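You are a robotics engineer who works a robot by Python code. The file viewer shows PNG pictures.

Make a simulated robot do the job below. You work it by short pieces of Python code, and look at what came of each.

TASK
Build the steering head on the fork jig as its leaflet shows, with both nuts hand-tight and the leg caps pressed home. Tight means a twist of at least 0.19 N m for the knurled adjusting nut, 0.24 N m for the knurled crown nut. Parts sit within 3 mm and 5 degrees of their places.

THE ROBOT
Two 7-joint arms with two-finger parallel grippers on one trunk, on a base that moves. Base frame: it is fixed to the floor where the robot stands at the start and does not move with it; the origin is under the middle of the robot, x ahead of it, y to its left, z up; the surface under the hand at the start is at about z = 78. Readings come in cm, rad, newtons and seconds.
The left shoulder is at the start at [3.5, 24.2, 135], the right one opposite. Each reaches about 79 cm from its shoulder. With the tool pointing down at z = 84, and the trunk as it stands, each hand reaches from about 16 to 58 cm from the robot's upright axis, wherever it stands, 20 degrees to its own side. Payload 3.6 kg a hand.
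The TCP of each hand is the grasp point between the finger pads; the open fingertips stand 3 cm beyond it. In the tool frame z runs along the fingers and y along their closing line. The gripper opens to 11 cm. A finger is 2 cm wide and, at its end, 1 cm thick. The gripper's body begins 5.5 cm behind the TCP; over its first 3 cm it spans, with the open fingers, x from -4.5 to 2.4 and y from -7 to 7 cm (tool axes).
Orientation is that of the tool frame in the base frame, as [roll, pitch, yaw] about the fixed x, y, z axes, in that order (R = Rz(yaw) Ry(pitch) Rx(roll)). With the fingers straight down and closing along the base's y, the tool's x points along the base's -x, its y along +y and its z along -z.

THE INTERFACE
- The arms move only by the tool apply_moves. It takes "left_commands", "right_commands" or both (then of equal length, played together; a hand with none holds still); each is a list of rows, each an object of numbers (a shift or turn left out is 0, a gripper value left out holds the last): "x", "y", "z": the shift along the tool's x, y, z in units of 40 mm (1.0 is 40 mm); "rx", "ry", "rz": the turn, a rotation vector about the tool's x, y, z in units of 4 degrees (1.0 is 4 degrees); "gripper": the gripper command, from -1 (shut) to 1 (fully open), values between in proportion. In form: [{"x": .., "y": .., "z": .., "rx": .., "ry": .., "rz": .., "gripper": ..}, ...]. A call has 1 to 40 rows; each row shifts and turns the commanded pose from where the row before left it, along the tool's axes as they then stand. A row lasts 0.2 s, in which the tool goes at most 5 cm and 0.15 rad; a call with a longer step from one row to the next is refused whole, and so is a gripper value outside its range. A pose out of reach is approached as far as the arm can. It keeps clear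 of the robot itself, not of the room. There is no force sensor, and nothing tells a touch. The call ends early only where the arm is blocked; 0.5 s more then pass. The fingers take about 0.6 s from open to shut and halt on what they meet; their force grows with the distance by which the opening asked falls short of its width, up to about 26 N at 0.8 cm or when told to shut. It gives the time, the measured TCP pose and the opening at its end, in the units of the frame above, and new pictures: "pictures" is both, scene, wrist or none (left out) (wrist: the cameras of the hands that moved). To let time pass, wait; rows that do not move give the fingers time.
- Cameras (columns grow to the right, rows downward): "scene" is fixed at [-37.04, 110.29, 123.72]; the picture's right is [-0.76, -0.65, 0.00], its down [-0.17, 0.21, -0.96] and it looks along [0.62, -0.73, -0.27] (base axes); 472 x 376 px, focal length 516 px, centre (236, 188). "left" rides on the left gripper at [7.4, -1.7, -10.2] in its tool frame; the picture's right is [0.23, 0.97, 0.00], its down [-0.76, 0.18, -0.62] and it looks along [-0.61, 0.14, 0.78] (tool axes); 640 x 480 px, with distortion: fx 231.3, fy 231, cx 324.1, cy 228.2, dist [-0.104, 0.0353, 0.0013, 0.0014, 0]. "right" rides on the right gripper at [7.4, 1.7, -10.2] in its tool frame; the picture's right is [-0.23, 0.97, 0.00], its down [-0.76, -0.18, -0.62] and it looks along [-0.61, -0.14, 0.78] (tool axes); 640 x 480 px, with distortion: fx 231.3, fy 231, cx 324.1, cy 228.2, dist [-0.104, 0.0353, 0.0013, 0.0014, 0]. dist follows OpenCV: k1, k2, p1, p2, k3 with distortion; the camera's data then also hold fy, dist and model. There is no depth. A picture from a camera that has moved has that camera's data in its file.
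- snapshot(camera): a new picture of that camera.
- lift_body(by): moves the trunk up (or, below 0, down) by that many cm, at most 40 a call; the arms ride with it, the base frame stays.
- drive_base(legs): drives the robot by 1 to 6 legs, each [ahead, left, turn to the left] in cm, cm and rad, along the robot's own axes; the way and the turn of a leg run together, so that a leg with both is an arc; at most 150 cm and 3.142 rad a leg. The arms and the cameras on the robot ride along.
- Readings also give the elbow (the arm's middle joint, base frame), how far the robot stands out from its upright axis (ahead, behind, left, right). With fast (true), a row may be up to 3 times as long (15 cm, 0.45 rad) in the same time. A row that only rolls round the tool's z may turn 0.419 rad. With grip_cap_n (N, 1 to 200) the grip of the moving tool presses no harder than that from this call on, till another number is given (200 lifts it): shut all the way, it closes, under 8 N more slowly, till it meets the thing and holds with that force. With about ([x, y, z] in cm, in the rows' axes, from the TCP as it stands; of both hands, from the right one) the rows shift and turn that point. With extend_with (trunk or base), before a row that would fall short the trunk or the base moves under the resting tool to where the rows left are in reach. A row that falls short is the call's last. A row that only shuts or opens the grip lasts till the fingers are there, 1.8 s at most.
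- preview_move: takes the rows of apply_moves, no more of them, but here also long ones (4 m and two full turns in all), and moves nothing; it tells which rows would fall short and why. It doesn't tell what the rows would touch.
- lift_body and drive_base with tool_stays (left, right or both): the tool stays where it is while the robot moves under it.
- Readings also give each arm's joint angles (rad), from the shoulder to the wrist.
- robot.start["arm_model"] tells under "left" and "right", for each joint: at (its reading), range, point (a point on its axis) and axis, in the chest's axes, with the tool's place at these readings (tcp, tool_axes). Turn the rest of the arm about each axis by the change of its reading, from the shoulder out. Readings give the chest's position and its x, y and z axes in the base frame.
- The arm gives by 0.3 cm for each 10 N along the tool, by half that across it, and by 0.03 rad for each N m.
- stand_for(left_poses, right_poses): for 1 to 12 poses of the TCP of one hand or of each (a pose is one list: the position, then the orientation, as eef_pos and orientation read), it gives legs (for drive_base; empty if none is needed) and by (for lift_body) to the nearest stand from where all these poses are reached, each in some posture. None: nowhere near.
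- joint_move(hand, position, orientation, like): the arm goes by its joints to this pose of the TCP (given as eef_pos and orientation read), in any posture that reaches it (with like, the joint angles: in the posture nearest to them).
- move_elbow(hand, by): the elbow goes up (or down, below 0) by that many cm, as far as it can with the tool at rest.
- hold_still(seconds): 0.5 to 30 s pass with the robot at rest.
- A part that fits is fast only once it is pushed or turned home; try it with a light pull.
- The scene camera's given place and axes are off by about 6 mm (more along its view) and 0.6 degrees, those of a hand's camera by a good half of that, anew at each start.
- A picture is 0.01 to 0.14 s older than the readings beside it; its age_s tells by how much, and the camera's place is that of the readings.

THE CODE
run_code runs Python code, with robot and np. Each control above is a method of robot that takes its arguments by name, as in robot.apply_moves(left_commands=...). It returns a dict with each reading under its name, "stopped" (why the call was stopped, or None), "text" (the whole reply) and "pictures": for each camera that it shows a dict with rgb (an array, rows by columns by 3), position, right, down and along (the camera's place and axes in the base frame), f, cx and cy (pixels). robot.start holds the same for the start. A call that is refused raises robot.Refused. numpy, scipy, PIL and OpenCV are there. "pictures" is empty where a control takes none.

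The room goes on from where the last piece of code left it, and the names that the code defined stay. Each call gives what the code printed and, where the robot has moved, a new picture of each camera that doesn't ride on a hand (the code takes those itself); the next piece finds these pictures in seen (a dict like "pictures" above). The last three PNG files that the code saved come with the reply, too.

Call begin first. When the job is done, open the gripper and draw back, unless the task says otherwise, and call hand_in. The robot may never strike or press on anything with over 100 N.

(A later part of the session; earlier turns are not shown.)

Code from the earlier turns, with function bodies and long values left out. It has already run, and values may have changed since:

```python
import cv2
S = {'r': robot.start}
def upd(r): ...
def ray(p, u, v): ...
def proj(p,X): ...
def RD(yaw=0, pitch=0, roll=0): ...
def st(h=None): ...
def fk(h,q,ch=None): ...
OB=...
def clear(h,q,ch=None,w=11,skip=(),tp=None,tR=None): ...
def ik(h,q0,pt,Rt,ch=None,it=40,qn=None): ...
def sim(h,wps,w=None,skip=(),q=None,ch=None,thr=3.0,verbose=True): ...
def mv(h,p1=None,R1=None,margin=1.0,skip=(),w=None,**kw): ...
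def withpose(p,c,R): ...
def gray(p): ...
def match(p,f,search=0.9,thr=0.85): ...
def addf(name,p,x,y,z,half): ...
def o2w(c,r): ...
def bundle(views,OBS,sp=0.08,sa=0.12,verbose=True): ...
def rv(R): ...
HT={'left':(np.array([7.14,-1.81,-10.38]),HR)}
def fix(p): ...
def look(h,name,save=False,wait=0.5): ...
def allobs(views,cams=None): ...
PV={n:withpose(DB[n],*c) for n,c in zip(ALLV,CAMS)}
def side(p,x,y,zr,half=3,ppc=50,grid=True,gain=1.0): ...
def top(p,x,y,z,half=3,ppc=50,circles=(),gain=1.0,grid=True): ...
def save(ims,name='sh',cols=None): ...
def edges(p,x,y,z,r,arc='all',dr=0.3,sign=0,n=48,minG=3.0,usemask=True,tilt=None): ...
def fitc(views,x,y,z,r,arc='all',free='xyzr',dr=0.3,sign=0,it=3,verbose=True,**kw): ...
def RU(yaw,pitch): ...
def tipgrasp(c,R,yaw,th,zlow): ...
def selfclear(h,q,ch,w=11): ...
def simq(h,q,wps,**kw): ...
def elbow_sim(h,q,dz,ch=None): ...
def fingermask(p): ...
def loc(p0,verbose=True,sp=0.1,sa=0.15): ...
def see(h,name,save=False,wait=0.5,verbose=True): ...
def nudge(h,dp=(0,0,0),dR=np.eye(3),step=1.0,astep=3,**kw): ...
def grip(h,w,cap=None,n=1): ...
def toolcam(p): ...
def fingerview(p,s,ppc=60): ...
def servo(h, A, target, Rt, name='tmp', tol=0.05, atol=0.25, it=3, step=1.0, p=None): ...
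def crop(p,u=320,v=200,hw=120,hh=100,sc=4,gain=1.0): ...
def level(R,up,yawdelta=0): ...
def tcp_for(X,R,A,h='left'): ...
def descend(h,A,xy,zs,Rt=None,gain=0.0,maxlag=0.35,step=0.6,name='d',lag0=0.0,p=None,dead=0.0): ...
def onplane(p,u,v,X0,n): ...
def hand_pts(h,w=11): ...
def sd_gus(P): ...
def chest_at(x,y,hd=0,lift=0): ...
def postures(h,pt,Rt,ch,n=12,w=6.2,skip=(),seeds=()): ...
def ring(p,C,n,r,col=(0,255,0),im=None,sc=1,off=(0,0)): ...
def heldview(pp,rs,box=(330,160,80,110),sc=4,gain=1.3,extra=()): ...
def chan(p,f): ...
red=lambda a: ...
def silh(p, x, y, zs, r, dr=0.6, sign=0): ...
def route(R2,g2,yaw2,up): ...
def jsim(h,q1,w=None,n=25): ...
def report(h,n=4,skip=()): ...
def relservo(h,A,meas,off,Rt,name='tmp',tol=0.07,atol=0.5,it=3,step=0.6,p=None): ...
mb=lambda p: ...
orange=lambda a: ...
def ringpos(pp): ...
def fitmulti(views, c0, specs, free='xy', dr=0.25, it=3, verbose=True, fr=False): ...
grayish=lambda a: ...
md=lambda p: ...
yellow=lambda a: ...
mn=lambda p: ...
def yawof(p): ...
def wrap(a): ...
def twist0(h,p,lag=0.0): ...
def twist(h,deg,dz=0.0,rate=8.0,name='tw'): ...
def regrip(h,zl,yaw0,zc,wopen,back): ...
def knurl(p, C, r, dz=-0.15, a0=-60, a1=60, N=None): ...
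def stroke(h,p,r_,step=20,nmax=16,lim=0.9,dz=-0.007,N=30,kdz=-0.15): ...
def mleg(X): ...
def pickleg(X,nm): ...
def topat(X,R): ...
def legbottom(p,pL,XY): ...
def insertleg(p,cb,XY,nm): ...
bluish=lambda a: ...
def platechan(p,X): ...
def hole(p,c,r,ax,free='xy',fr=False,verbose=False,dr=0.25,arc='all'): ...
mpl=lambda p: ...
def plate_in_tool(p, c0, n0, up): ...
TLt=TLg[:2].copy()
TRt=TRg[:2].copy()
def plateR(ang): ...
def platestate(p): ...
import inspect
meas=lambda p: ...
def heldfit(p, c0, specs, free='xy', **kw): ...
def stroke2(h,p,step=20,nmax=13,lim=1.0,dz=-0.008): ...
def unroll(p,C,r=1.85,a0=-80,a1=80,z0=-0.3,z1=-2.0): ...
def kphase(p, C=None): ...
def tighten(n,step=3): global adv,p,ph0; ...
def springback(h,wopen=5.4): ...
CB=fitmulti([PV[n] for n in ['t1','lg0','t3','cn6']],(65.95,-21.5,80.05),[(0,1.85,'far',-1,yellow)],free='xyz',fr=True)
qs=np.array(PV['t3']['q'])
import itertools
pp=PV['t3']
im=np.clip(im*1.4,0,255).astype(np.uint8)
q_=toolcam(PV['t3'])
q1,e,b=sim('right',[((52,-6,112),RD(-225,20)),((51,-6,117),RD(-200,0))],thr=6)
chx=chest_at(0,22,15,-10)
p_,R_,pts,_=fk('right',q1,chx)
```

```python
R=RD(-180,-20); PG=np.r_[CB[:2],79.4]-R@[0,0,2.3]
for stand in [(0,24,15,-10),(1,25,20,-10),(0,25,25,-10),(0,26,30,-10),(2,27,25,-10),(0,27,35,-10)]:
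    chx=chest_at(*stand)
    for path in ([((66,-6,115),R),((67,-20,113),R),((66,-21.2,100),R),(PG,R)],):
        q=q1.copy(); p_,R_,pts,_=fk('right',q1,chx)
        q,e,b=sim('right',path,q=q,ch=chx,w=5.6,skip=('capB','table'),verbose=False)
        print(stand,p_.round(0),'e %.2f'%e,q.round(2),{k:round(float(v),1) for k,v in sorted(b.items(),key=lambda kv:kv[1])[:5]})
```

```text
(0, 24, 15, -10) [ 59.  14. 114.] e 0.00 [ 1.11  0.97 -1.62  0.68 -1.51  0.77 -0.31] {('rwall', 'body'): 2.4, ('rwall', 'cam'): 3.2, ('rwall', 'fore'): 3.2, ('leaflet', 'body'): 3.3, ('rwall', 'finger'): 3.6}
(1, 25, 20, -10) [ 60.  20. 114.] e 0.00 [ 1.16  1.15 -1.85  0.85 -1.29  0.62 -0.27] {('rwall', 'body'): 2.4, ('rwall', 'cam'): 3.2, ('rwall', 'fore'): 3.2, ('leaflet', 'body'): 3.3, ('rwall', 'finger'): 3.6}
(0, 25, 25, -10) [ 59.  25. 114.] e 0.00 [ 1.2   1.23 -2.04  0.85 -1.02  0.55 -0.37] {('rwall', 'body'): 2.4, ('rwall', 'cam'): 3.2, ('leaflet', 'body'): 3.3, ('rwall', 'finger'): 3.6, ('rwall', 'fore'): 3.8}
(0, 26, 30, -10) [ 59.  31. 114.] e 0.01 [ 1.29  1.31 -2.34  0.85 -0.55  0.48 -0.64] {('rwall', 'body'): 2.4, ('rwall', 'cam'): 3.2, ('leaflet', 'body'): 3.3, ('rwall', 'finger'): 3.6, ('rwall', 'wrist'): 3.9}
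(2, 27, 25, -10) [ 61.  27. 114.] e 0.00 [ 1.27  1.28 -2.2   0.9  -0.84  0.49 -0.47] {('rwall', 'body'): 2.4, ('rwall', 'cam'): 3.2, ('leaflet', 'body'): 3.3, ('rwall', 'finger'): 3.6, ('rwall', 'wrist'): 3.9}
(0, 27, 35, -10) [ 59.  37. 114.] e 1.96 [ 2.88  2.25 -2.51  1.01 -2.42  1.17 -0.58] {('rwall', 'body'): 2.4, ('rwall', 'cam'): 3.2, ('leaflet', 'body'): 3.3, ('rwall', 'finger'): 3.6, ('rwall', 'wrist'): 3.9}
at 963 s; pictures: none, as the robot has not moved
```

```python
print(robot.start.get('stands out'))
mv('right',(52,-6,112),RD(-225,20),step=2); mv('right',(51,-6,117),RD(-200,0),step=2); report('right')
mv('left',(24,47,113),RD(-120,10),step=3,astep=8); report('left')
p=see('left','base1',save=True)
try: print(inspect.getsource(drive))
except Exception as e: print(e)
```

```text
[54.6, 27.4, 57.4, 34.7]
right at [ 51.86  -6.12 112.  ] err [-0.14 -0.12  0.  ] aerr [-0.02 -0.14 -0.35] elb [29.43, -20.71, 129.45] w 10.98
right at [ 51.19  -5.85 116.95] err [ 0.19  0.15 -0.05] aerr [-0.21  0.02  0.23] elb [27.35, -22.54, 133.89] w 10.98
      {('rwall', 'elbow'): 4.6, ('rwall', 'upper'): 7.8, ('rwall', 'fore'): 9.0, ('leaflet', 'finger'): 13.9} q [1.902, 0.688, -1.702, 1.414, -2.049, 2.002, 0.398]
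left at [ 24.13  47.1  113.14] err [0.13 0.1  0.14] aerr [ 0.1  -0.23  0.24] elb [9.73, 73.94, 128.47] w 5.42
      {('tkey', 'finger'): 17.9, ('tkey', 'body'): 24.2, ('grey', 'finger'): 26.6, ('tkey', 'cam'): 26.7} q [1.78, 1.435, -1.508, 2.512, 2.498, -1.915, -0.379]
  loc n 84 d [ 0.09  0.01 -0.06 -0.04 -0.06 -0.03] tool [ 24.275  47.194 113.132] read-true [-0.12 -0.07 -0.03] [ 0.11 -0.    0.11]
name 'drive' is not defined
at 971 s; pictures: scene, base1.png
```

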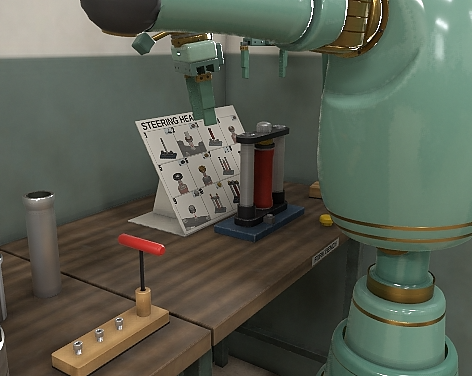

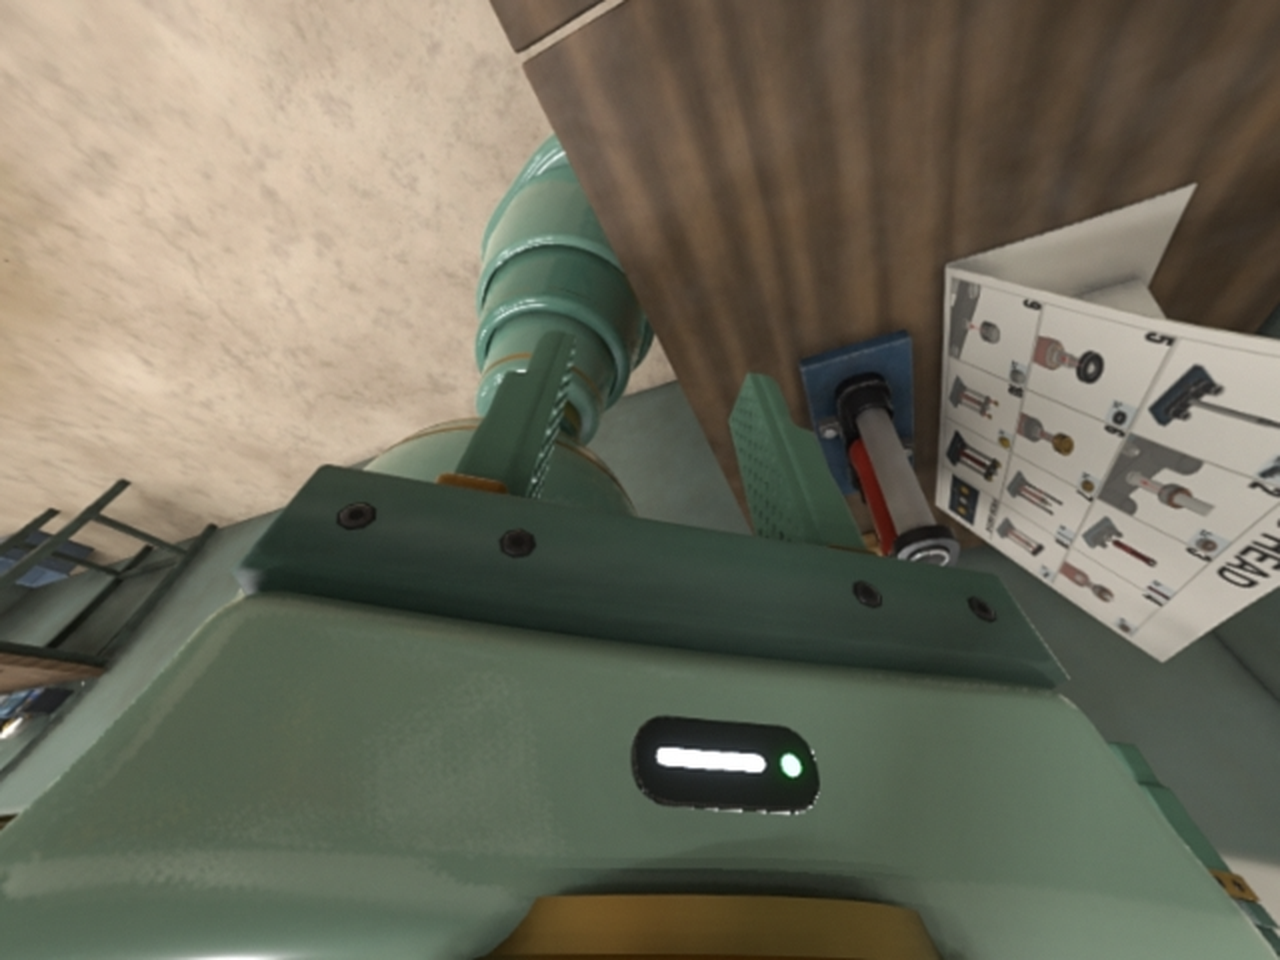

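```python
r=upd(robot.drive_base(legs=[[2.1,5.3,0],[0,0,0.28]])); print(r['stopped'],r['robot x, y, heading'],r['chest position'])
r=upd(robot.lift_body(by=125.0-r['chest position'][2])); print(r['stopped'],r['chest position'],chest_at(0,24.2,16,-10)[0]); st(); report('right'); report('left')
grip('right',5.6)
R=RD(-180,-20); PG=np.r_[CB[:2],79.4]-R@[0,0,2.3]
q=None
for wp in [((66,-6,115),R),((67,-20,113),R),((66,-21.2,100),R),(PG,R)]:
    q,e,b=sim('right',[wp],q=q,skip=('capB','table'),thr=5)
```

```text
None [-0.3, 24.94, 0.279] [2.54, 25.49, 127.59]
None [3.18, 25.53, 125.05] [  3.412  25.179 125.   ]
left p [ 17.8   58.72 110.33] z [-0.047 -0.171 -0.984] y [ 0.971 -0.237 -0.006] w 5.42 elb [-2.63, 80.56, 123.8] q [1.26, 1.41, -0.953, 2.513, 2.543, -2.032, -0.29]
right p [ 58.07  15.05 114.28] z [ 0.003 -0.005 -1.   ] y [-0.069 -0.998  0.005] w 10.98 elb [40.45, -7.88, 131.04] q [1.92, 0.707, -1.695, 1.45, -2.054, 2.005, 0.415]
base [-0.31, 24.94, 0.277] chest [3.18, 25.53, 125.05] out [62.5, 29.4, 61.3, 49.2] t 973.7
      {('leafstrut', 'finger'): 6.4, ('leaflet', 'finger'): 6.7, ('leafstrut', 'body'): 10.8, ('bwall', 'cam'): 11.5} q [1.92, 0.707, -1.695, 1.45, -2.054, 2.005, 0.415]
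      {('tkey', 'finger'): 12.8, ('tkey', 'body'): 20.9, ('tkey', 'cam'): 23.9, ('tkey', 'wrist'): 23.9} q [1.26, 1.41, -0.953, 2.513, 2.543, -2.032, -0.29]
right width 5.54 at [ 58.32  15.03 114.2 ]
sim right ikerr 0.00 q [ 1.94  1.13 -1.71  1.43 -2.17  1.68  0.07] elb [ 34.  -19.  128.9] {}
sim right ikerr 0.00 q [ 1.91  1.23 -1.72  1.11 -2.06  1.59 -0.32] elb [ 31.8 -21.3 127.6] {('rwall', 'body'): 3.7, ('rwall', 'fore'): 4.2, ('rwall', 'cam'): 4.5, ('rwall', 'finger'): 4.9}
sim right ikerr 0.00 q [ 1.59  1.27 -1.72  1.13 -1.87  1.19 -0.18] elb [ 31.1 -21.9 123.6] {('rwall', 'body'): 2.6, ('rwall', 'cam'): 3.4, ('rwall', 'fore'): 3.5, ('rwall', 'finger'): 3.8, ('leaflet', 'body'): 4.1, ('rwall', 'wrist'): 4.1, ('rwall', 'elbow'): 4.6, ('leaflet', 'finger'): 4.8}
sim right ikerr 0.00 q [ 1.11  0.98 -1.63  0.66 -1.47  0.77 -0.34] elb [ 34.4 -16.1 114.2] {('rwall', 'body'): 2.4, ('rwall', 'cam'): 3.2, ('leaflet', 'body'): 3.4, ('rwall', 'finger'): 3.6, ('rwall', 'fore'): 3.6, ('rwall', 'wrist'): 3.9, ('rwall', 'elbow'): 4.9}
at 975 s; pictures: scene
```

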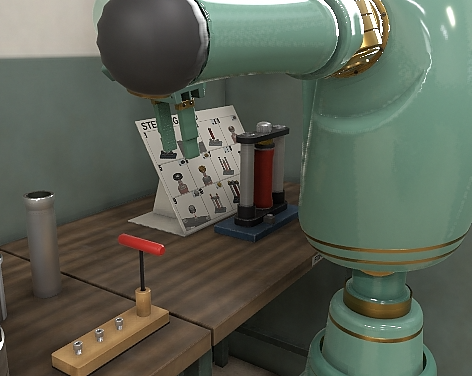

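```python
RB_=RD(-180,-20)
mv('right',(66,-6,115),RB_,step=2.5); report('right')
mv('right',(67,-19.5,113),RB_,step=2); report('right')
p=see('right','cb0')
mv('right',(66,-21.0,102),RB_,step=1.5); report('right')
p=see('right','cb1')
mv('right',PG+[0.3,0.2,11],RB_,step=1.5); report('right')
p=see('right','cb2',save=True)
```

```text
right at [ 66.03  -6.01 115.06] err [ 0.03 -0.01  0.06] aerr [0.03 0.12 0.13] elb [33.91, -18.88, 129.02] w 5.54
      {('leaflet', 'finger'): 6.7, ('leafstrut', 'finger'): 7.1, ('rwall', 'elbow'): 7.4, ('bwall', 'cam'): 10.3} q [1.969, 1.127, -1.73, 1.422, -2.157, 1.684, 0.056]
right at [ 67.04 -19.44 113.1 ] err [0.04 0.06 0.1 ] aerr [-0.19 -0.11 -0.24] elb [31.66, -21.17, 127.49] w 5.54
      {('rwall', 'body'): 4.2, ('rwall', 'fore'): 4.5, ('rwall', 'cam'): 5.0, ('rwall', 'elbow'): 5.4} q [1.915, 1.234, -1.712, 1.124, -2.075, 1.602, -0.309]
  loc n 0 d [0. 0. 0. 0. 0. 0.] tool [ 66.858 -19.592 112.999] read-true [-0.03 -0.01  0.09] [ 0.13  0.06 -0.09]
right at [ 66.19 -20.95 101.93] err [ 0.19  0.05 -0.07] aerr [ 0.19  0.23 -0.04] elb [30.82, -21.78, 124.31] w 5.54
      {('rwall', 'body'): 2.8, ('rwall', 'cam'): 3.5, ('rwall', 'fore'): 3.6, ('rwall', 'finger'): 4.0} q [1.651, 1.267, -1.731, 1.127, -1.897, 1.257, -0.199]
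  loc n 0 d [0. 0. 0. 0. 0. 0.] tool [ 66.158 -20.908 101.967] read-true [ 0.03 -0.03 -0.01] [0.23 0.04 0.17]
right at [ 65.33 -21.38  92.46] err [-0.153 -0.067 -0.101] aerr [ 0.03 -0.28  0.41] elb [31.75, -20.7, 120.83] w 5.54
      {('rwall', 'body'): 2.5, ('rwall', 'cam'): 3.3, ('rwall', 'finger'): 3.7, ('leaflet', 'body'): 3.7} q [1.395, 1.211, -1.709, 1.04, -1.745, 0.967, -0.155]
  loc n 0 d [0. 0. 0. 0. 0. 0.] tool [ 65.432 -21.446  92.414] read-true [-0.11  0.06  0.07] [0.07 0.08 0.16]
at 984 s; pictures: scene, cb2.png
```

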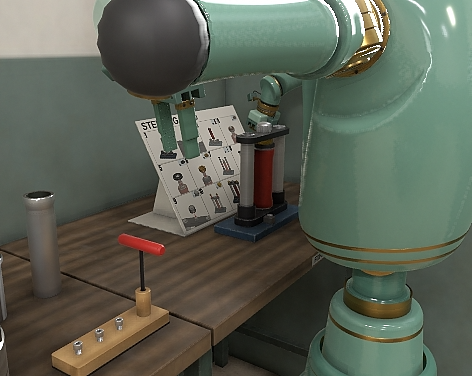

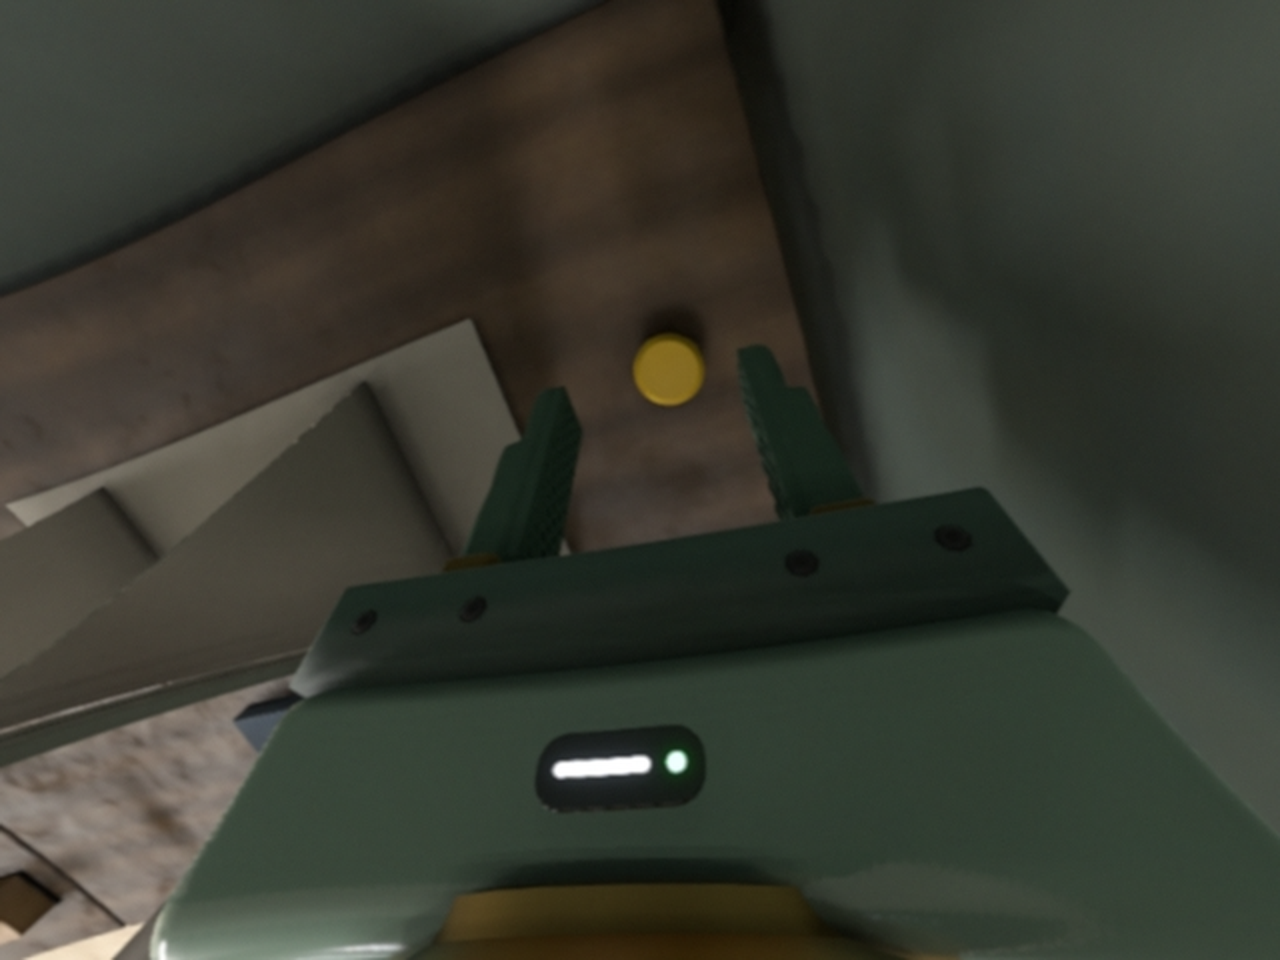

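```python
del OB['capB']
def mcap(p,c0=None,z=79.85):
    c0=CAPXY if c0 is None else c0
    c=fitmulti([p],(*c0,z),[(0,1.87,'all',-1,yellow)],dr=0.6,verbose=False,fr=True); print('      cap',c.round(3)); return np.r_[c[:2],79.45]
CAPXY=CB[:2]; AG=np.array([0,0,2.3])
for n in ('cb0','cb1','cb2'): mcap(PV[n])
p=relservo('right',AG,mcap,(0,0,4.0),RB_,name='cb3',tol=0.1,atol=0.5,step=1.2,it=1,p=p); report('right')
p=relservo('right',AG,mcap,(0,0,1.5),RB_,name='cb4',tol=0.08,atol=0.5,step=0.8,it=2,p=p); report('right')
print(fitmulti([PV[n] for n in ('cb2','cb3','cb4')],(*CAPXY,79.85),[(0,1.87,'all',-1,yellow)],free='xyz',fr=True,dr=0.5))
save([crop(p,330,185,90,90,5,1.5)])
```

```text
cap [ 65.625 -21.34   79.85    1.893]
      cap [ 65.662 -21.27   79.85    1.889]
      cap [ 65.684 -21.384  79.85    1.917]
      cap [ 65.684 -21.384  79.85    1.917]
  servo 0 n 0 tgt [ 65.68 -21.38  83.45] err [-0.55  0.06 -6.81] ang [ 0.03  0.36 -0.25]
      cap [ 65.609 -21.351  79.85    1.92 ]
  servo 1 n 0 tgt [ 65.61 -21.35  83.45] err [-0.03 -0.06 -0.03] ang [ 0.04  0.39 -0.27]
      {('rwall', 'body'): 2.7, ('leaflet', 'body'): 3.2, ('rwall', 'cam'): 3.5, ('rwall', 'finger'): 3.9} q [1.213, 1.112, -1.672, 0.89, -1.614, 0.81, -0.194]
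      cap [ 65.609 -21.351  79.85    1.92 ]
  servo 0 n 0 tgt [ 65.61 -21.35  80.95] err [-0.03 -0.06 -2.53] ang [ 0.04  0.39 -0.27]
      cap [ 65.671 -21.375  79.85    1.918]
  servo 1 n 0 tgt [ 65.67 -21.38  80.95] err [ 0.08 -0.04  0.1 ] ang [ 0.02  0.32 -0.31]
      cap [ 65.765 -21.453  79.85    1.923]
  servo 2 n 0 tgt [ 65.77 -21.45  80.95] err [ 0.05 -0.04 -0.12] ang [ 0.04  0.26 -0.26]
      {('table', 'finger'): 2.3, ('rwall', 'body'): 2.7, ('leaflet', 'body'): 3.2, ('rwall', 'cam'): 3.5} q [1.145, 1.054, -1.642, 0.796, -1.552, 0.77, -0.248]
[ 65.577 -21.336  79.15    1.964] n 144 mad 0.031
[ 65.577 -21.336  79.15    1.964]
at 989 s; pictures: scene, sh.png
```

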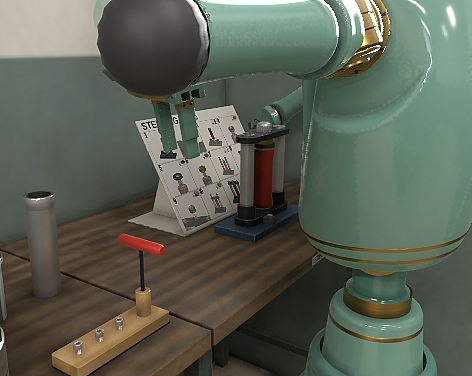

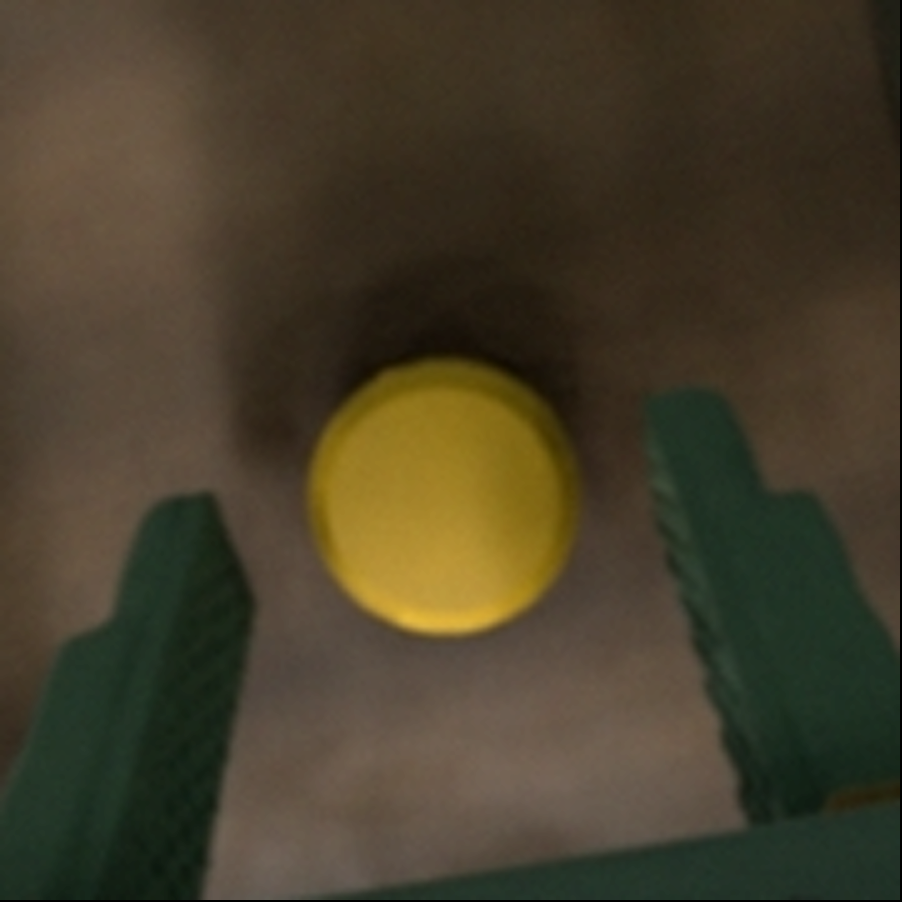

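```python
CSP=[(0,1.88,'far',-1,yellow),(-0.9,1.88,'near',-1,yellow)]
def mcap(p,z=79.8):
    c=fitmulti([p],(*CAPXY,z),CSP,dr=0.6,verbose=False); print('      cap',c.round(3)); return np.r_[c[:2],79.45]
print(fitmulti([p],(*CAPXY,79.8),CSP,dr=0.6,fr=True))
p=relservo('right',AG,mcap,(0,0,0.05),RB_,name='cb5',tol=0.07,atol=0.6,step=0.5,it=2,p=p); report('right'); print(p['TP'],p['tp'])
save([crop(p,330,185,90,90,5,1.5)])
```

```text
[ 65.685 -21.407  79.8     1.877   1.974] n 48 mad 0.009
[ 65.685 -21.407  79.8     1.877   1.974]
      cap [ 65.756 -21.425  79.8     1.88    1.88 ]
  servo 0 n 0 tgt [ 65.76 -21.42  79.5 ] err [ 0.04 -0.01 -1.57] ang [ 0.04  0.26 -0.26]
      cap [ 65.53  -21.354  79.8     1.88    1.88 ]
  servo 1 n 0 tgt [ 65.53 -21.35  79.5 ] err [-0.06 -0.06  0.08] ang [ 0.06  0.3  -0.35]
      cap [ 65.563 -21.472  79.8     1.88    1.88 ]
  servo 2 n 0 tgt [ 65.56 -21.47  79.5 ] err [ 0.    0.05 -0.04] ang [ 0.04  0.31 -0.24]
      {('table', 'finger'): 0.8, ('rwall', 'body'): 2.6, ('leaflet', 'body'): 3.1, ('rwall', 'cam'): 3.5} q [1.105, 1.009, -1.618, 0.717, -1.504, 0.756, -0.305]
[ 64.761 -21.526  81.697] [ 64.82 -21.27  81.88]
at 992 s; pictures: scene, sh.png
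```

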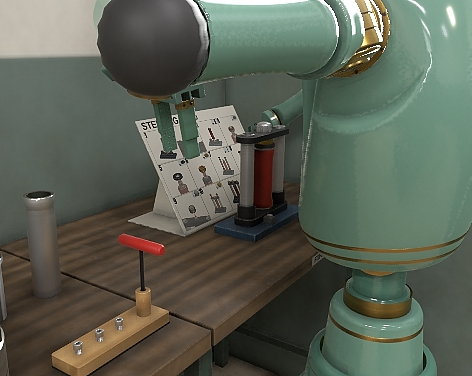

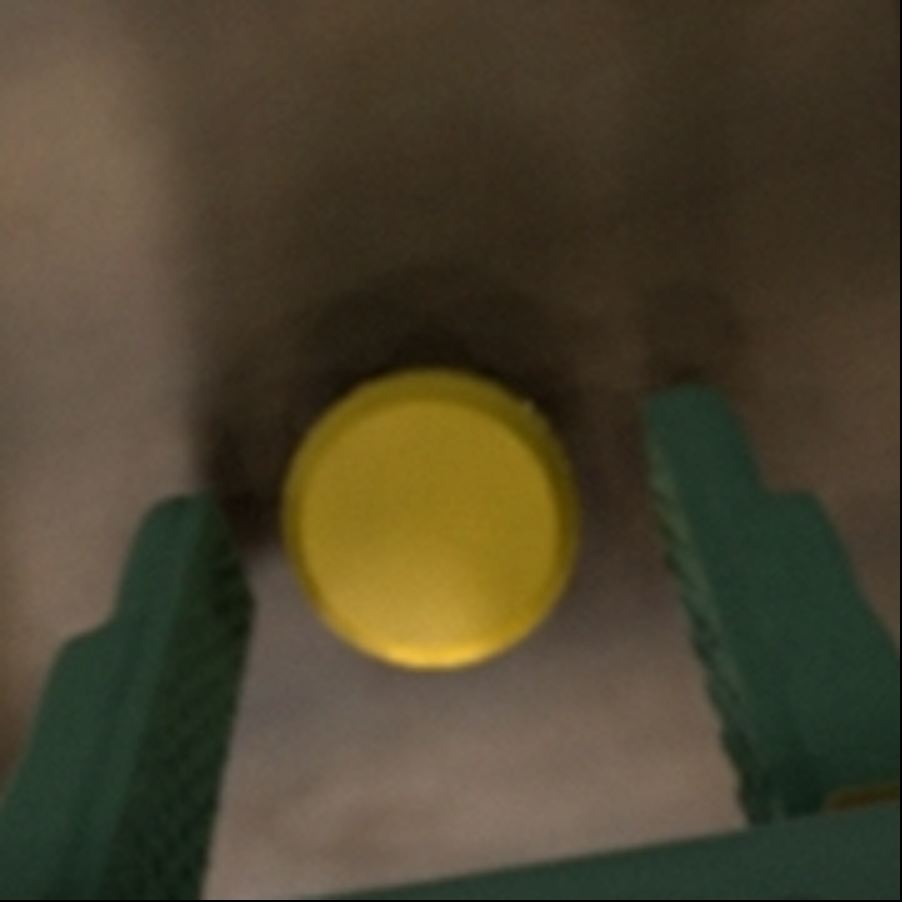

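```python
grip('right',4.5); grip('right',0,cap=200,n=3)
p=see('right','cb6'); c=mcap(p); TRg=p['TR'].copy(); TPg=p['TP'].copy()
HOLD=dict(c=TRg.T@(np.r_[c[:2],79.8]-TPg),up=TRg.T@np.array([0,0,1.])); print(HOLD)
def heldcap(p):
    t,Rc=HT[p['h']]; q=withpose(p,TPg+TRg@t,TRg@Rc); c=fitmulti([q],TPg+TRg@HOLD['c'],CSP,dr=0.4,verbose=False); return TRg.T@(c[:3]-TPg)
nudge('right',(0,0.1,3),step=0.8); p=see('right','cb7'); print(heldcap(p),p['w']); report('right')
save([crop(PV['cb6'],330,190,60,60,7,1.5),crop(p,330,190,60,60,7,1.5)])
```

```text
right width 4.45 at [ 64.85 -21.26  81.83]
right width 3.66 at [ 64.9  -21.31  81.82]
  loc n 0 d [0. 0. 0. 0. 0. 0.] tool [ 64.898 -21.554  81.77 ] read-true [0.   0.25 0.05] [0.05 0.02 0.05]
      cap [ 65.609 -21.53   79.8     1.88    1.88 ]
{'c': array([-0.014, -0.024,  2.094]), 'up': array([ 0.346,  0.001, -0.938])}
  loc n 0 d [0. 0. 0. 0. 0. 0.] tool [ 64.984 -21.452  84.711] read-true [0.01 0.11 0.05] [ 0.02  0.01 -0.02]
[-0.005 -0.039  2.098] 3.66
      {('rwall', 'body'): 2.5, ('leaflet', 'body'): 3.3, ('rwall', 'cam'): 3.4, ('table', 'finger'): 3.7} q [1.183, 1.084, -1.653, 0.843, -1.59, 0.801, -0.223]
at 996 s; pictures: scene, sh.png
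```

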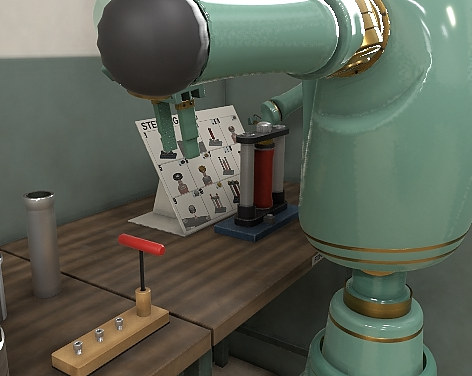

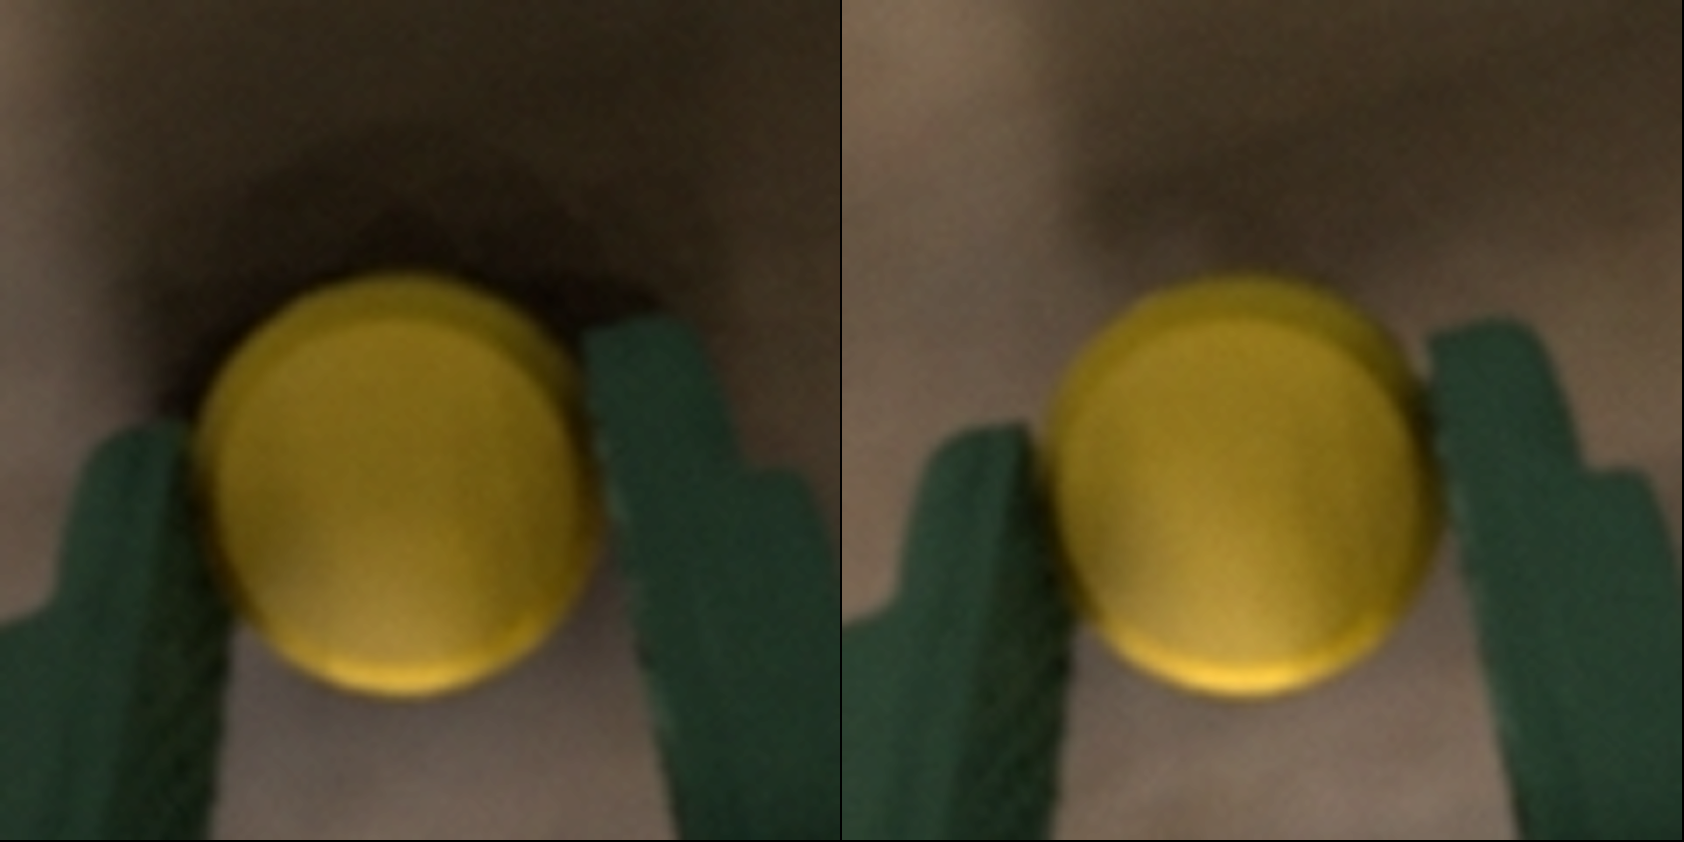

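```python
mv('right',(65.4,-21.2,93),RB_,step=1.5); mv('right',(66.3,-20.8,102),RB_,step=1.5); report('right')
mv('right',(67,-19,114),RB_,step=2); report('right')
mv('right',(62,-2,117),RB_,step=2.5); report('right')
q1=np.array(S['r']['right_joint angles']); chx=chest_at(-10,31,0,-7); p_,R_,pts,_=fk('right',q1,chx); print(p_,pts[3])
print(fk('left',np.array(S['r']['left_joint angles']),chx)[0])
for T,nm in ((TRt,'R'),(TLt,'L')):
  for yaw in (-60,-90,-120,-150,-180):
    R=level(RD(yaw,-20),HOLD['up']); P=np.r_[T[:2],103.4]-R@HOLD['c']
    q,e,b=sim('right',[(P+[0,0,10],R),(P,R)],q=q1,ch=chx,w=5,verbose=False,skip=('leg'+nm,))
    print(nm,yaw,'e %.2f'%e,q.round(2),{k:round(float(v),1) for k,v in sorted(b.items(),key=lambda kv:kv[1])[:4]},min(v for k,v in b.items() if k[0]=='rwall').round(1))
```

```text
right at [ 65.16 -21.12  93.13] err [-0.24  0.08  0.13] aerr [-0.03 -0.23  0.27] elb [31.69, -21.18, 121.21] w 3.66
right at [ 66.66 -20.92 102.16] err [ 0.36 -0.12  0.16] aerr [-0.03  0.35 -0.07] elb [31.57, -21.25, 124.49] w 3.66
      {('rwall', 'body'): 2.8, ('rwall', 'cam'): 3.6, ('rwall', 'fore'): 3.9, ('rwall', 'wrist'): 4.3} q [1.646, 1.248, -1.726, 1.096, -1.892, 1.26, -0.215]
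right at [ 66.8  -18.95 114.11] err [-0.2   0.05  0.11] aerr [ 0.03  0.18 -0.05] elb [31.91, -21.14, 127.77] w 3.66
      {('rwall', 'body'): 4.7, ('rwall', 'fore'): 4.8, ('rwall', 'cam'): 5.5, ('rwall', 'elbow'): 5.6} q [1.92, 1.225, -1.702, 1.126, -2.089, 1.634, -0.312]
right at [ 62.09  -2.07 116.52] err [ 0.09 -0.07 -0.48] aerr [ 0.03 -0.17 -0.27] elb [33.14, -19.6, 129.49] w 3.66
      {('rwall', 'elbow'): 6.7, ('leafstrut', 'finger'): 7.3, ('leaflet', 'finger'): 8.5, ('rwall', 'upper'): 10.6} q [1.998, 1.155, -1.709, 1.641, -2.217, 1.772, 0.209]
[ 42.218 -11.577 120.286] [  9.275 -20.566 132.691]
[ 16.203  58.879 113.655]
R -60 e 0.00 [ 1.7   0.85 -1.81  1.32 -1.65  1.7  -2.22] {('top', 'finger'): 0.4, ('cnut', 'finger'): 3.8, ('tube', 'finger'): 4.2, ('stem', 'finger'): 4.5} 8.2
R -90 e 0.00 [ 1.67  0.98 -1.75  1.51 -1.66  1.48 -1.55] {('top', 'finger'): 0.4, ('cnut', 'finger'): 4.8, ('tube', 'finger'): 5.0, ('stem', 'finger'): 5.4} 8.3
R -120 e 0.00 [ 1.65  1.08 -1.72  1.7  -1.79  1.3  -0.83] {('top', 'finger'): 0.4, ('cnut', 'finger'): 3.2, ('tube', 'finger'): 3.7, ('stem', 'finger'): 3.9} 8.3
R -150 e 0.00 [ 1.66  1.1  -1.73  1.85 -2.06  1.27 -0.09] {('top', 'finger'): 0.4, ('cnut', 'finger'): 2.2, ('stem', 'finger'): 2.8, ('tube', 'finger'): 2.9} 8.5
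R -180 e 0.00 [ 1.66  1.05 -1.74  1.92 -2.32  1.43  0.55] {('top', 'finger'): 0.4, ('cnut', 'finger'): 1.9, ('tube', 'finger'): 2.6, ('stem', 'finger'): 2.7} 8.6
L -60 e 0.00 [ 1.67  0.64 -1.75  1.49 -1.66  1.55 -1.78] {('top', 'finger'): 0.4, ('cnut', 'finger'): 3.1, ('stem', 'finger'): 4.1, ('tube', 'finger'): 4.3} 8.5
L -90 e 0.00 [ 1.64  0.75 -1.7   1.68 -1.76  1.36 -1.08] {('top', 'finger'): 0.5, ('cnut', 'finger'): 4.1, ('cnut', 'body'): 4.7, ('stem', 'finger'): 5.0} 8.5
L -120 e 0.00 [ 1.63  0.8  -1.7   1.85 -1.98  1.28 -0.35] {('top', 'finger'): 0.4, ('cnut', 'finger'): 2.4, ('stem', 'finger'): 3.5, ('tube', 'finger'): 3.7} 8.6
L -150 e 0.00 [ 1.64  0.77 -1.71  1.95 -2.26  1.38  0.34] {('top', 'finger'): 0.4, ('cnut', 'finger'): 1.6, ('tube', 'finger'): 2.7, ('stem', 'finger'): 2.8} 8.6
L -180 e 0.00 [ 1.65  0.67 -1.73  1.96 -2.45  1.6   0.88] {('top', 'finger'): 0.4, ('cnut', 'finger'): 2.0, ('tube', 'finger'): 2.7, ('stem', 'finger'): 2.7} 8.7
at 1003 s; pictures: scene
```

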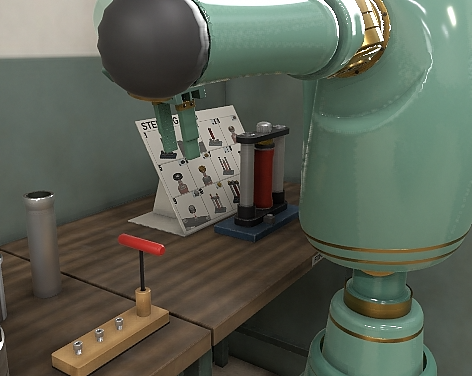

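```python
r=upd(robot.lift_body(by=3)); r=upd(robot.drive_base(legs=[[-7.7,8.3,0],[0,0,-0.277]])); print(r['stopped']); st(); report('right'); report('left')
ch=(np.array(S['r']['chest position']),np.array(S['r']['chest axes']).T)
for az in (100,115,130,145,160):
  for D,z,pt in ((14,104,55),(18,104,55)):
    P=np.r_[TRt[:2]+D*np.array([np.cos(np.radians(az)),np.sin(np.radians(az))]),z]; yaw=az-180
    q,e,b=sim('left',[((28,45,114),RD(-60,20)),(P+[0,0,8],RD(yaw,pt)),(P,RD(yaw,pt))],verbose=False,w=11)
    print(az,D,P.round(1),'e %.2f'%e,q.round(2),{k:round(float(v),1) for k,v in sorted(b.items(),key=lambda kv:kv[1])[:2]},'self %.1f'%selfclear('left',q,ch))
```

```text
None
left p [ 16.71  58.56 113.21] z [-0.093 -0.151 -0.984] y [ 0.871 -0.492 -0.007] w 5.42 elb [3.13, 84.88, 125.66] q [1.173, 1.381, -0.873, 2.487, 2.56, -2.079, -0.265]
right p [ 42.88 -11.9  119.7 ] z [ 0.333 -0.093 -0.938] y [-0.275 -0.961 -0.002] w 3.66 elb [10.6, -20.69, 130.06] q [1.765, 1.133, -1.415, 1.609, -2.365, 1.908, 0.124]
base [-9.89, 30.41, -0.004] chest [-7.09, 30.6, 127.76] out [57.7, 31.6, 61.3, 57.7] t 1006.5
      {('rwall', 'elbow'): 8.3, ('rwall', 'fore'): 10.4, ('rwall', 'upper'): 12.7, ('rwall', 'cam'): 14.3} q [1.765, 1.133, -1.415, 1.609, -2.365, 1.908, 0.124]
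      {('tkey', 'finger'): 15.8, ('tkey', 'body'): 23.7, ('tkey', 'cam'): 26.6, ('tkey', 'wrist'): 26.8} q [1.173, 1.381, -0.873, 2.487, 2.56, -2.079, -0.265]
100 14 [ 38.2  15.2 104. ] e 0.00 [ 0.91  0.03 -0.96  1.44  1.4  -1.18 -0.11] {('top', 'finger'): 2.1, ('legL', 'finger'): 3.0} self 13.9
100 18 [ 37.5  19.1 104. ] e 0.00 [ 0.87  0.14 -0.93  1.57  1.44 -1.22 -0.09] {('top', 'finger'): 1.8, ('legL', 'finger'): 2.9} self 15.6
115 14 [ 34.7  14.1 104. ] e 0.00 [ 0.9   0.08 -1.14  1.68  0.96 -1.13  0.5 ] {('legL', 'finger'): -0.4, ('top', 'finger'): -0.3} self 14.3
115 18 [ 33.   17.7 104. ] e 0.00 [ 0.85  0.19 -1.12  1.84  0.97 -1.17  0.53] {('top', 'finger'): -0.3, ('legL', 'finger'): -0.1} self 14.2
130 14 [ 31.6  12.1 104. ] e 0.00 [ 1.    0.02 -1.38  1.77  0.66 -1.31  1.16] {('top', 'finger'): -0.3, ('legL', 'finger'): 0.2} self 10.3
130 18 [ 29.   15.2 104. ] e 0.00 [ 0.97  0.11 -1.4   1.94  0.65 -1.39  1.24] {('top', 'finger'): 0.9, ('legL', 'finger'): 1.8} self 7.8
145 14 [ 29.1   9.4 104. ] e 0.00 [ 1.16 -0.16 -1.6   1.69  0.67 -1.62  1.77] {('top', 'finger'): 2.0, ('legL', 'finger'): 3.5} self 7.3
145 18 [ 25.8  11.7 104. ] e 0.00 [ 1.17 -0.12 -1.66  1.85  0.71 -1.76  1.91] {('top', 'finger'): 4.8, ('legL', 'finger'): 5.7} self 3.9
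160 14 [ 27.4   6.2 104. ] e 5.89 [ 1.01 -0.36 -1.54  1.48  0.66 -2.01  2.02] {('top', 'finger'): 4.8, ('cnut', 'finger'): 6.0} self 6.0
160 18 [ 23.7   7.5 104. ] e 10.98 [ 0.98 -0.38 -1.61  1.6   0.69 -2.1   2.1 ] {('top', 'finger'): 8.4, ('legL', 'finger'): 9.6} self 2.7
at 1007 s; pictures: scene
```

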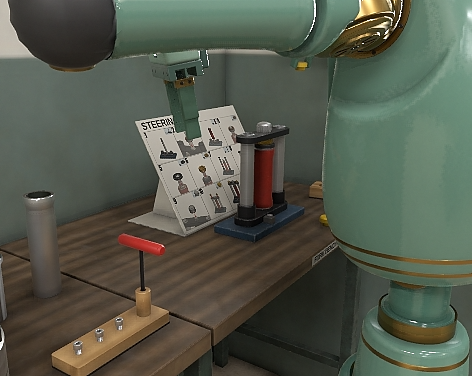

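```python
grip('left',11)
az=140; P=np.r_[TRt[:2]+17.5*np.array([np.cos(np.radians(az)),np.sin(np.radians(az))]),104.3]
mv('left',(26,42,114),RD(-60,20),step=3); mv('left',P+[-1,3,7],RD(az-180,55),step=2.5); mv('left',P,RD(az-180,55),step=1.5); report('left')
o=see('left','ob')
Rq=level(RD(-90,-20),HOLD['up'])
mv('right',tcp_for([*TRt[:2],113],Rq,HOLD['c'],'right'),Rq,step=2.5); report('right')
p=see('right','cb8')
mv('right',tcp_for([*TRt[:2],107.5],Rq,HOLD['c'],'right'),Rq,step=1.5); report('right')
p=see('right','cb9',save=True); o=see('left','ob',save=True,wait=0)
print(TRt,TLt,heldcap(p))
save([side(o,*TRt[:2],(99,110),half=5,ppc=75,gain=1.3)])
```

```text
left width 11.02 at [ 16.66  58.56 113.26]
left at [ 26.    41.73 114.24] err [ 0.   -0.27  0.24] aerr [ 0.07 -0.12 -0.14] elb [18.65, 74.74, 123.73] w 11.02
left at [ 26.21  15.53 111.18] err [ 0.032 -0.106 -0.12 ] aerr [-0.4  -0.04  0.03] elb [22.88, 52.17, 113.66] w 11.02
left at [ 27.04  12.91 104.27] err [-0.138  0.274 -0.03 ] aerr [ 0.47 -0.03  0.17] elb [21.23, 50.86, 111.29] w 11.02
      {('top', 'finger'): 3.3, ('legL', 'finger'): 4.0, ('cnut', 'finger'): 7.6, ('tube', 'finger'): 7.7} q [1.091, -0.03, -1.564, 1.899, 0.66, -1.648, 1.672]
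  loc n 29 d [-0.05 -0.04 -0.07  0.02  0.08  0.05] tool [ 27.158  12.845 104.349] read-true [-0.14  0.08 -0.05] [-0.01 -0.03  0.04]
right at [ 40.34   0.64 115.06] err [-0.201 -0.062  0.007] aerr [0.21 0.05 0.06] elb [14.56, -18.07, 128.89] w 3.66
      {('legR', 'finger'): 9.4, ('cnut', 'finger'): 9.5, ('top', 'finger'): 10.0, ('rwall', 'elbow'): 10.4} q [1.686, 0.99, -1.457, 1.529, -1.838, 1.852, -1.602]
  loc n 66 d [ 0.05  0.24 -0.05 -0.01 -0.13 -0.06] tool [ 40.372   0.78  115.081] read-true [-0.03 -0.15 -0.02] [-0.01  0.12  0.02]
right at [ 40.51   0.6  109.57] err [-0.031 -0.102  0.017] aerr [-0.13 -0.17  0.04] elb [13.92, -18.32, 126.49] w 3.66
      {('legR', 'finger'): 3.9, ('top', 'finger'): 4.5, ('cnut', 'finger'): 5.5, ('stem', 'finger'): 6.6} q [1.567, 0.995, -1.461, 1.538, -1.841, 1.716, -1.573]
  loc n 57 d [ 0.04  0.11  0.05 -0.11 -0.12 -0.06] tool [ 40.599   0.707 109.569] read-true [-0.11 -0.12  0.03] [ 0.05  0.15 -0.03]
  loc n 30 d [-0.05 -0.03 -0.07  0.02  0.09  0.02] tool [ 27.16   12.864 104.359] read-true [-0.14  0.07 -0.06] [-0.   -0.03  0.06]
[40.584  1.388] [38.943 16.272] [0.049 0.026 2.118]
at 1021 s; pictures: scene, cb9.png, ob.png, sh.png
```

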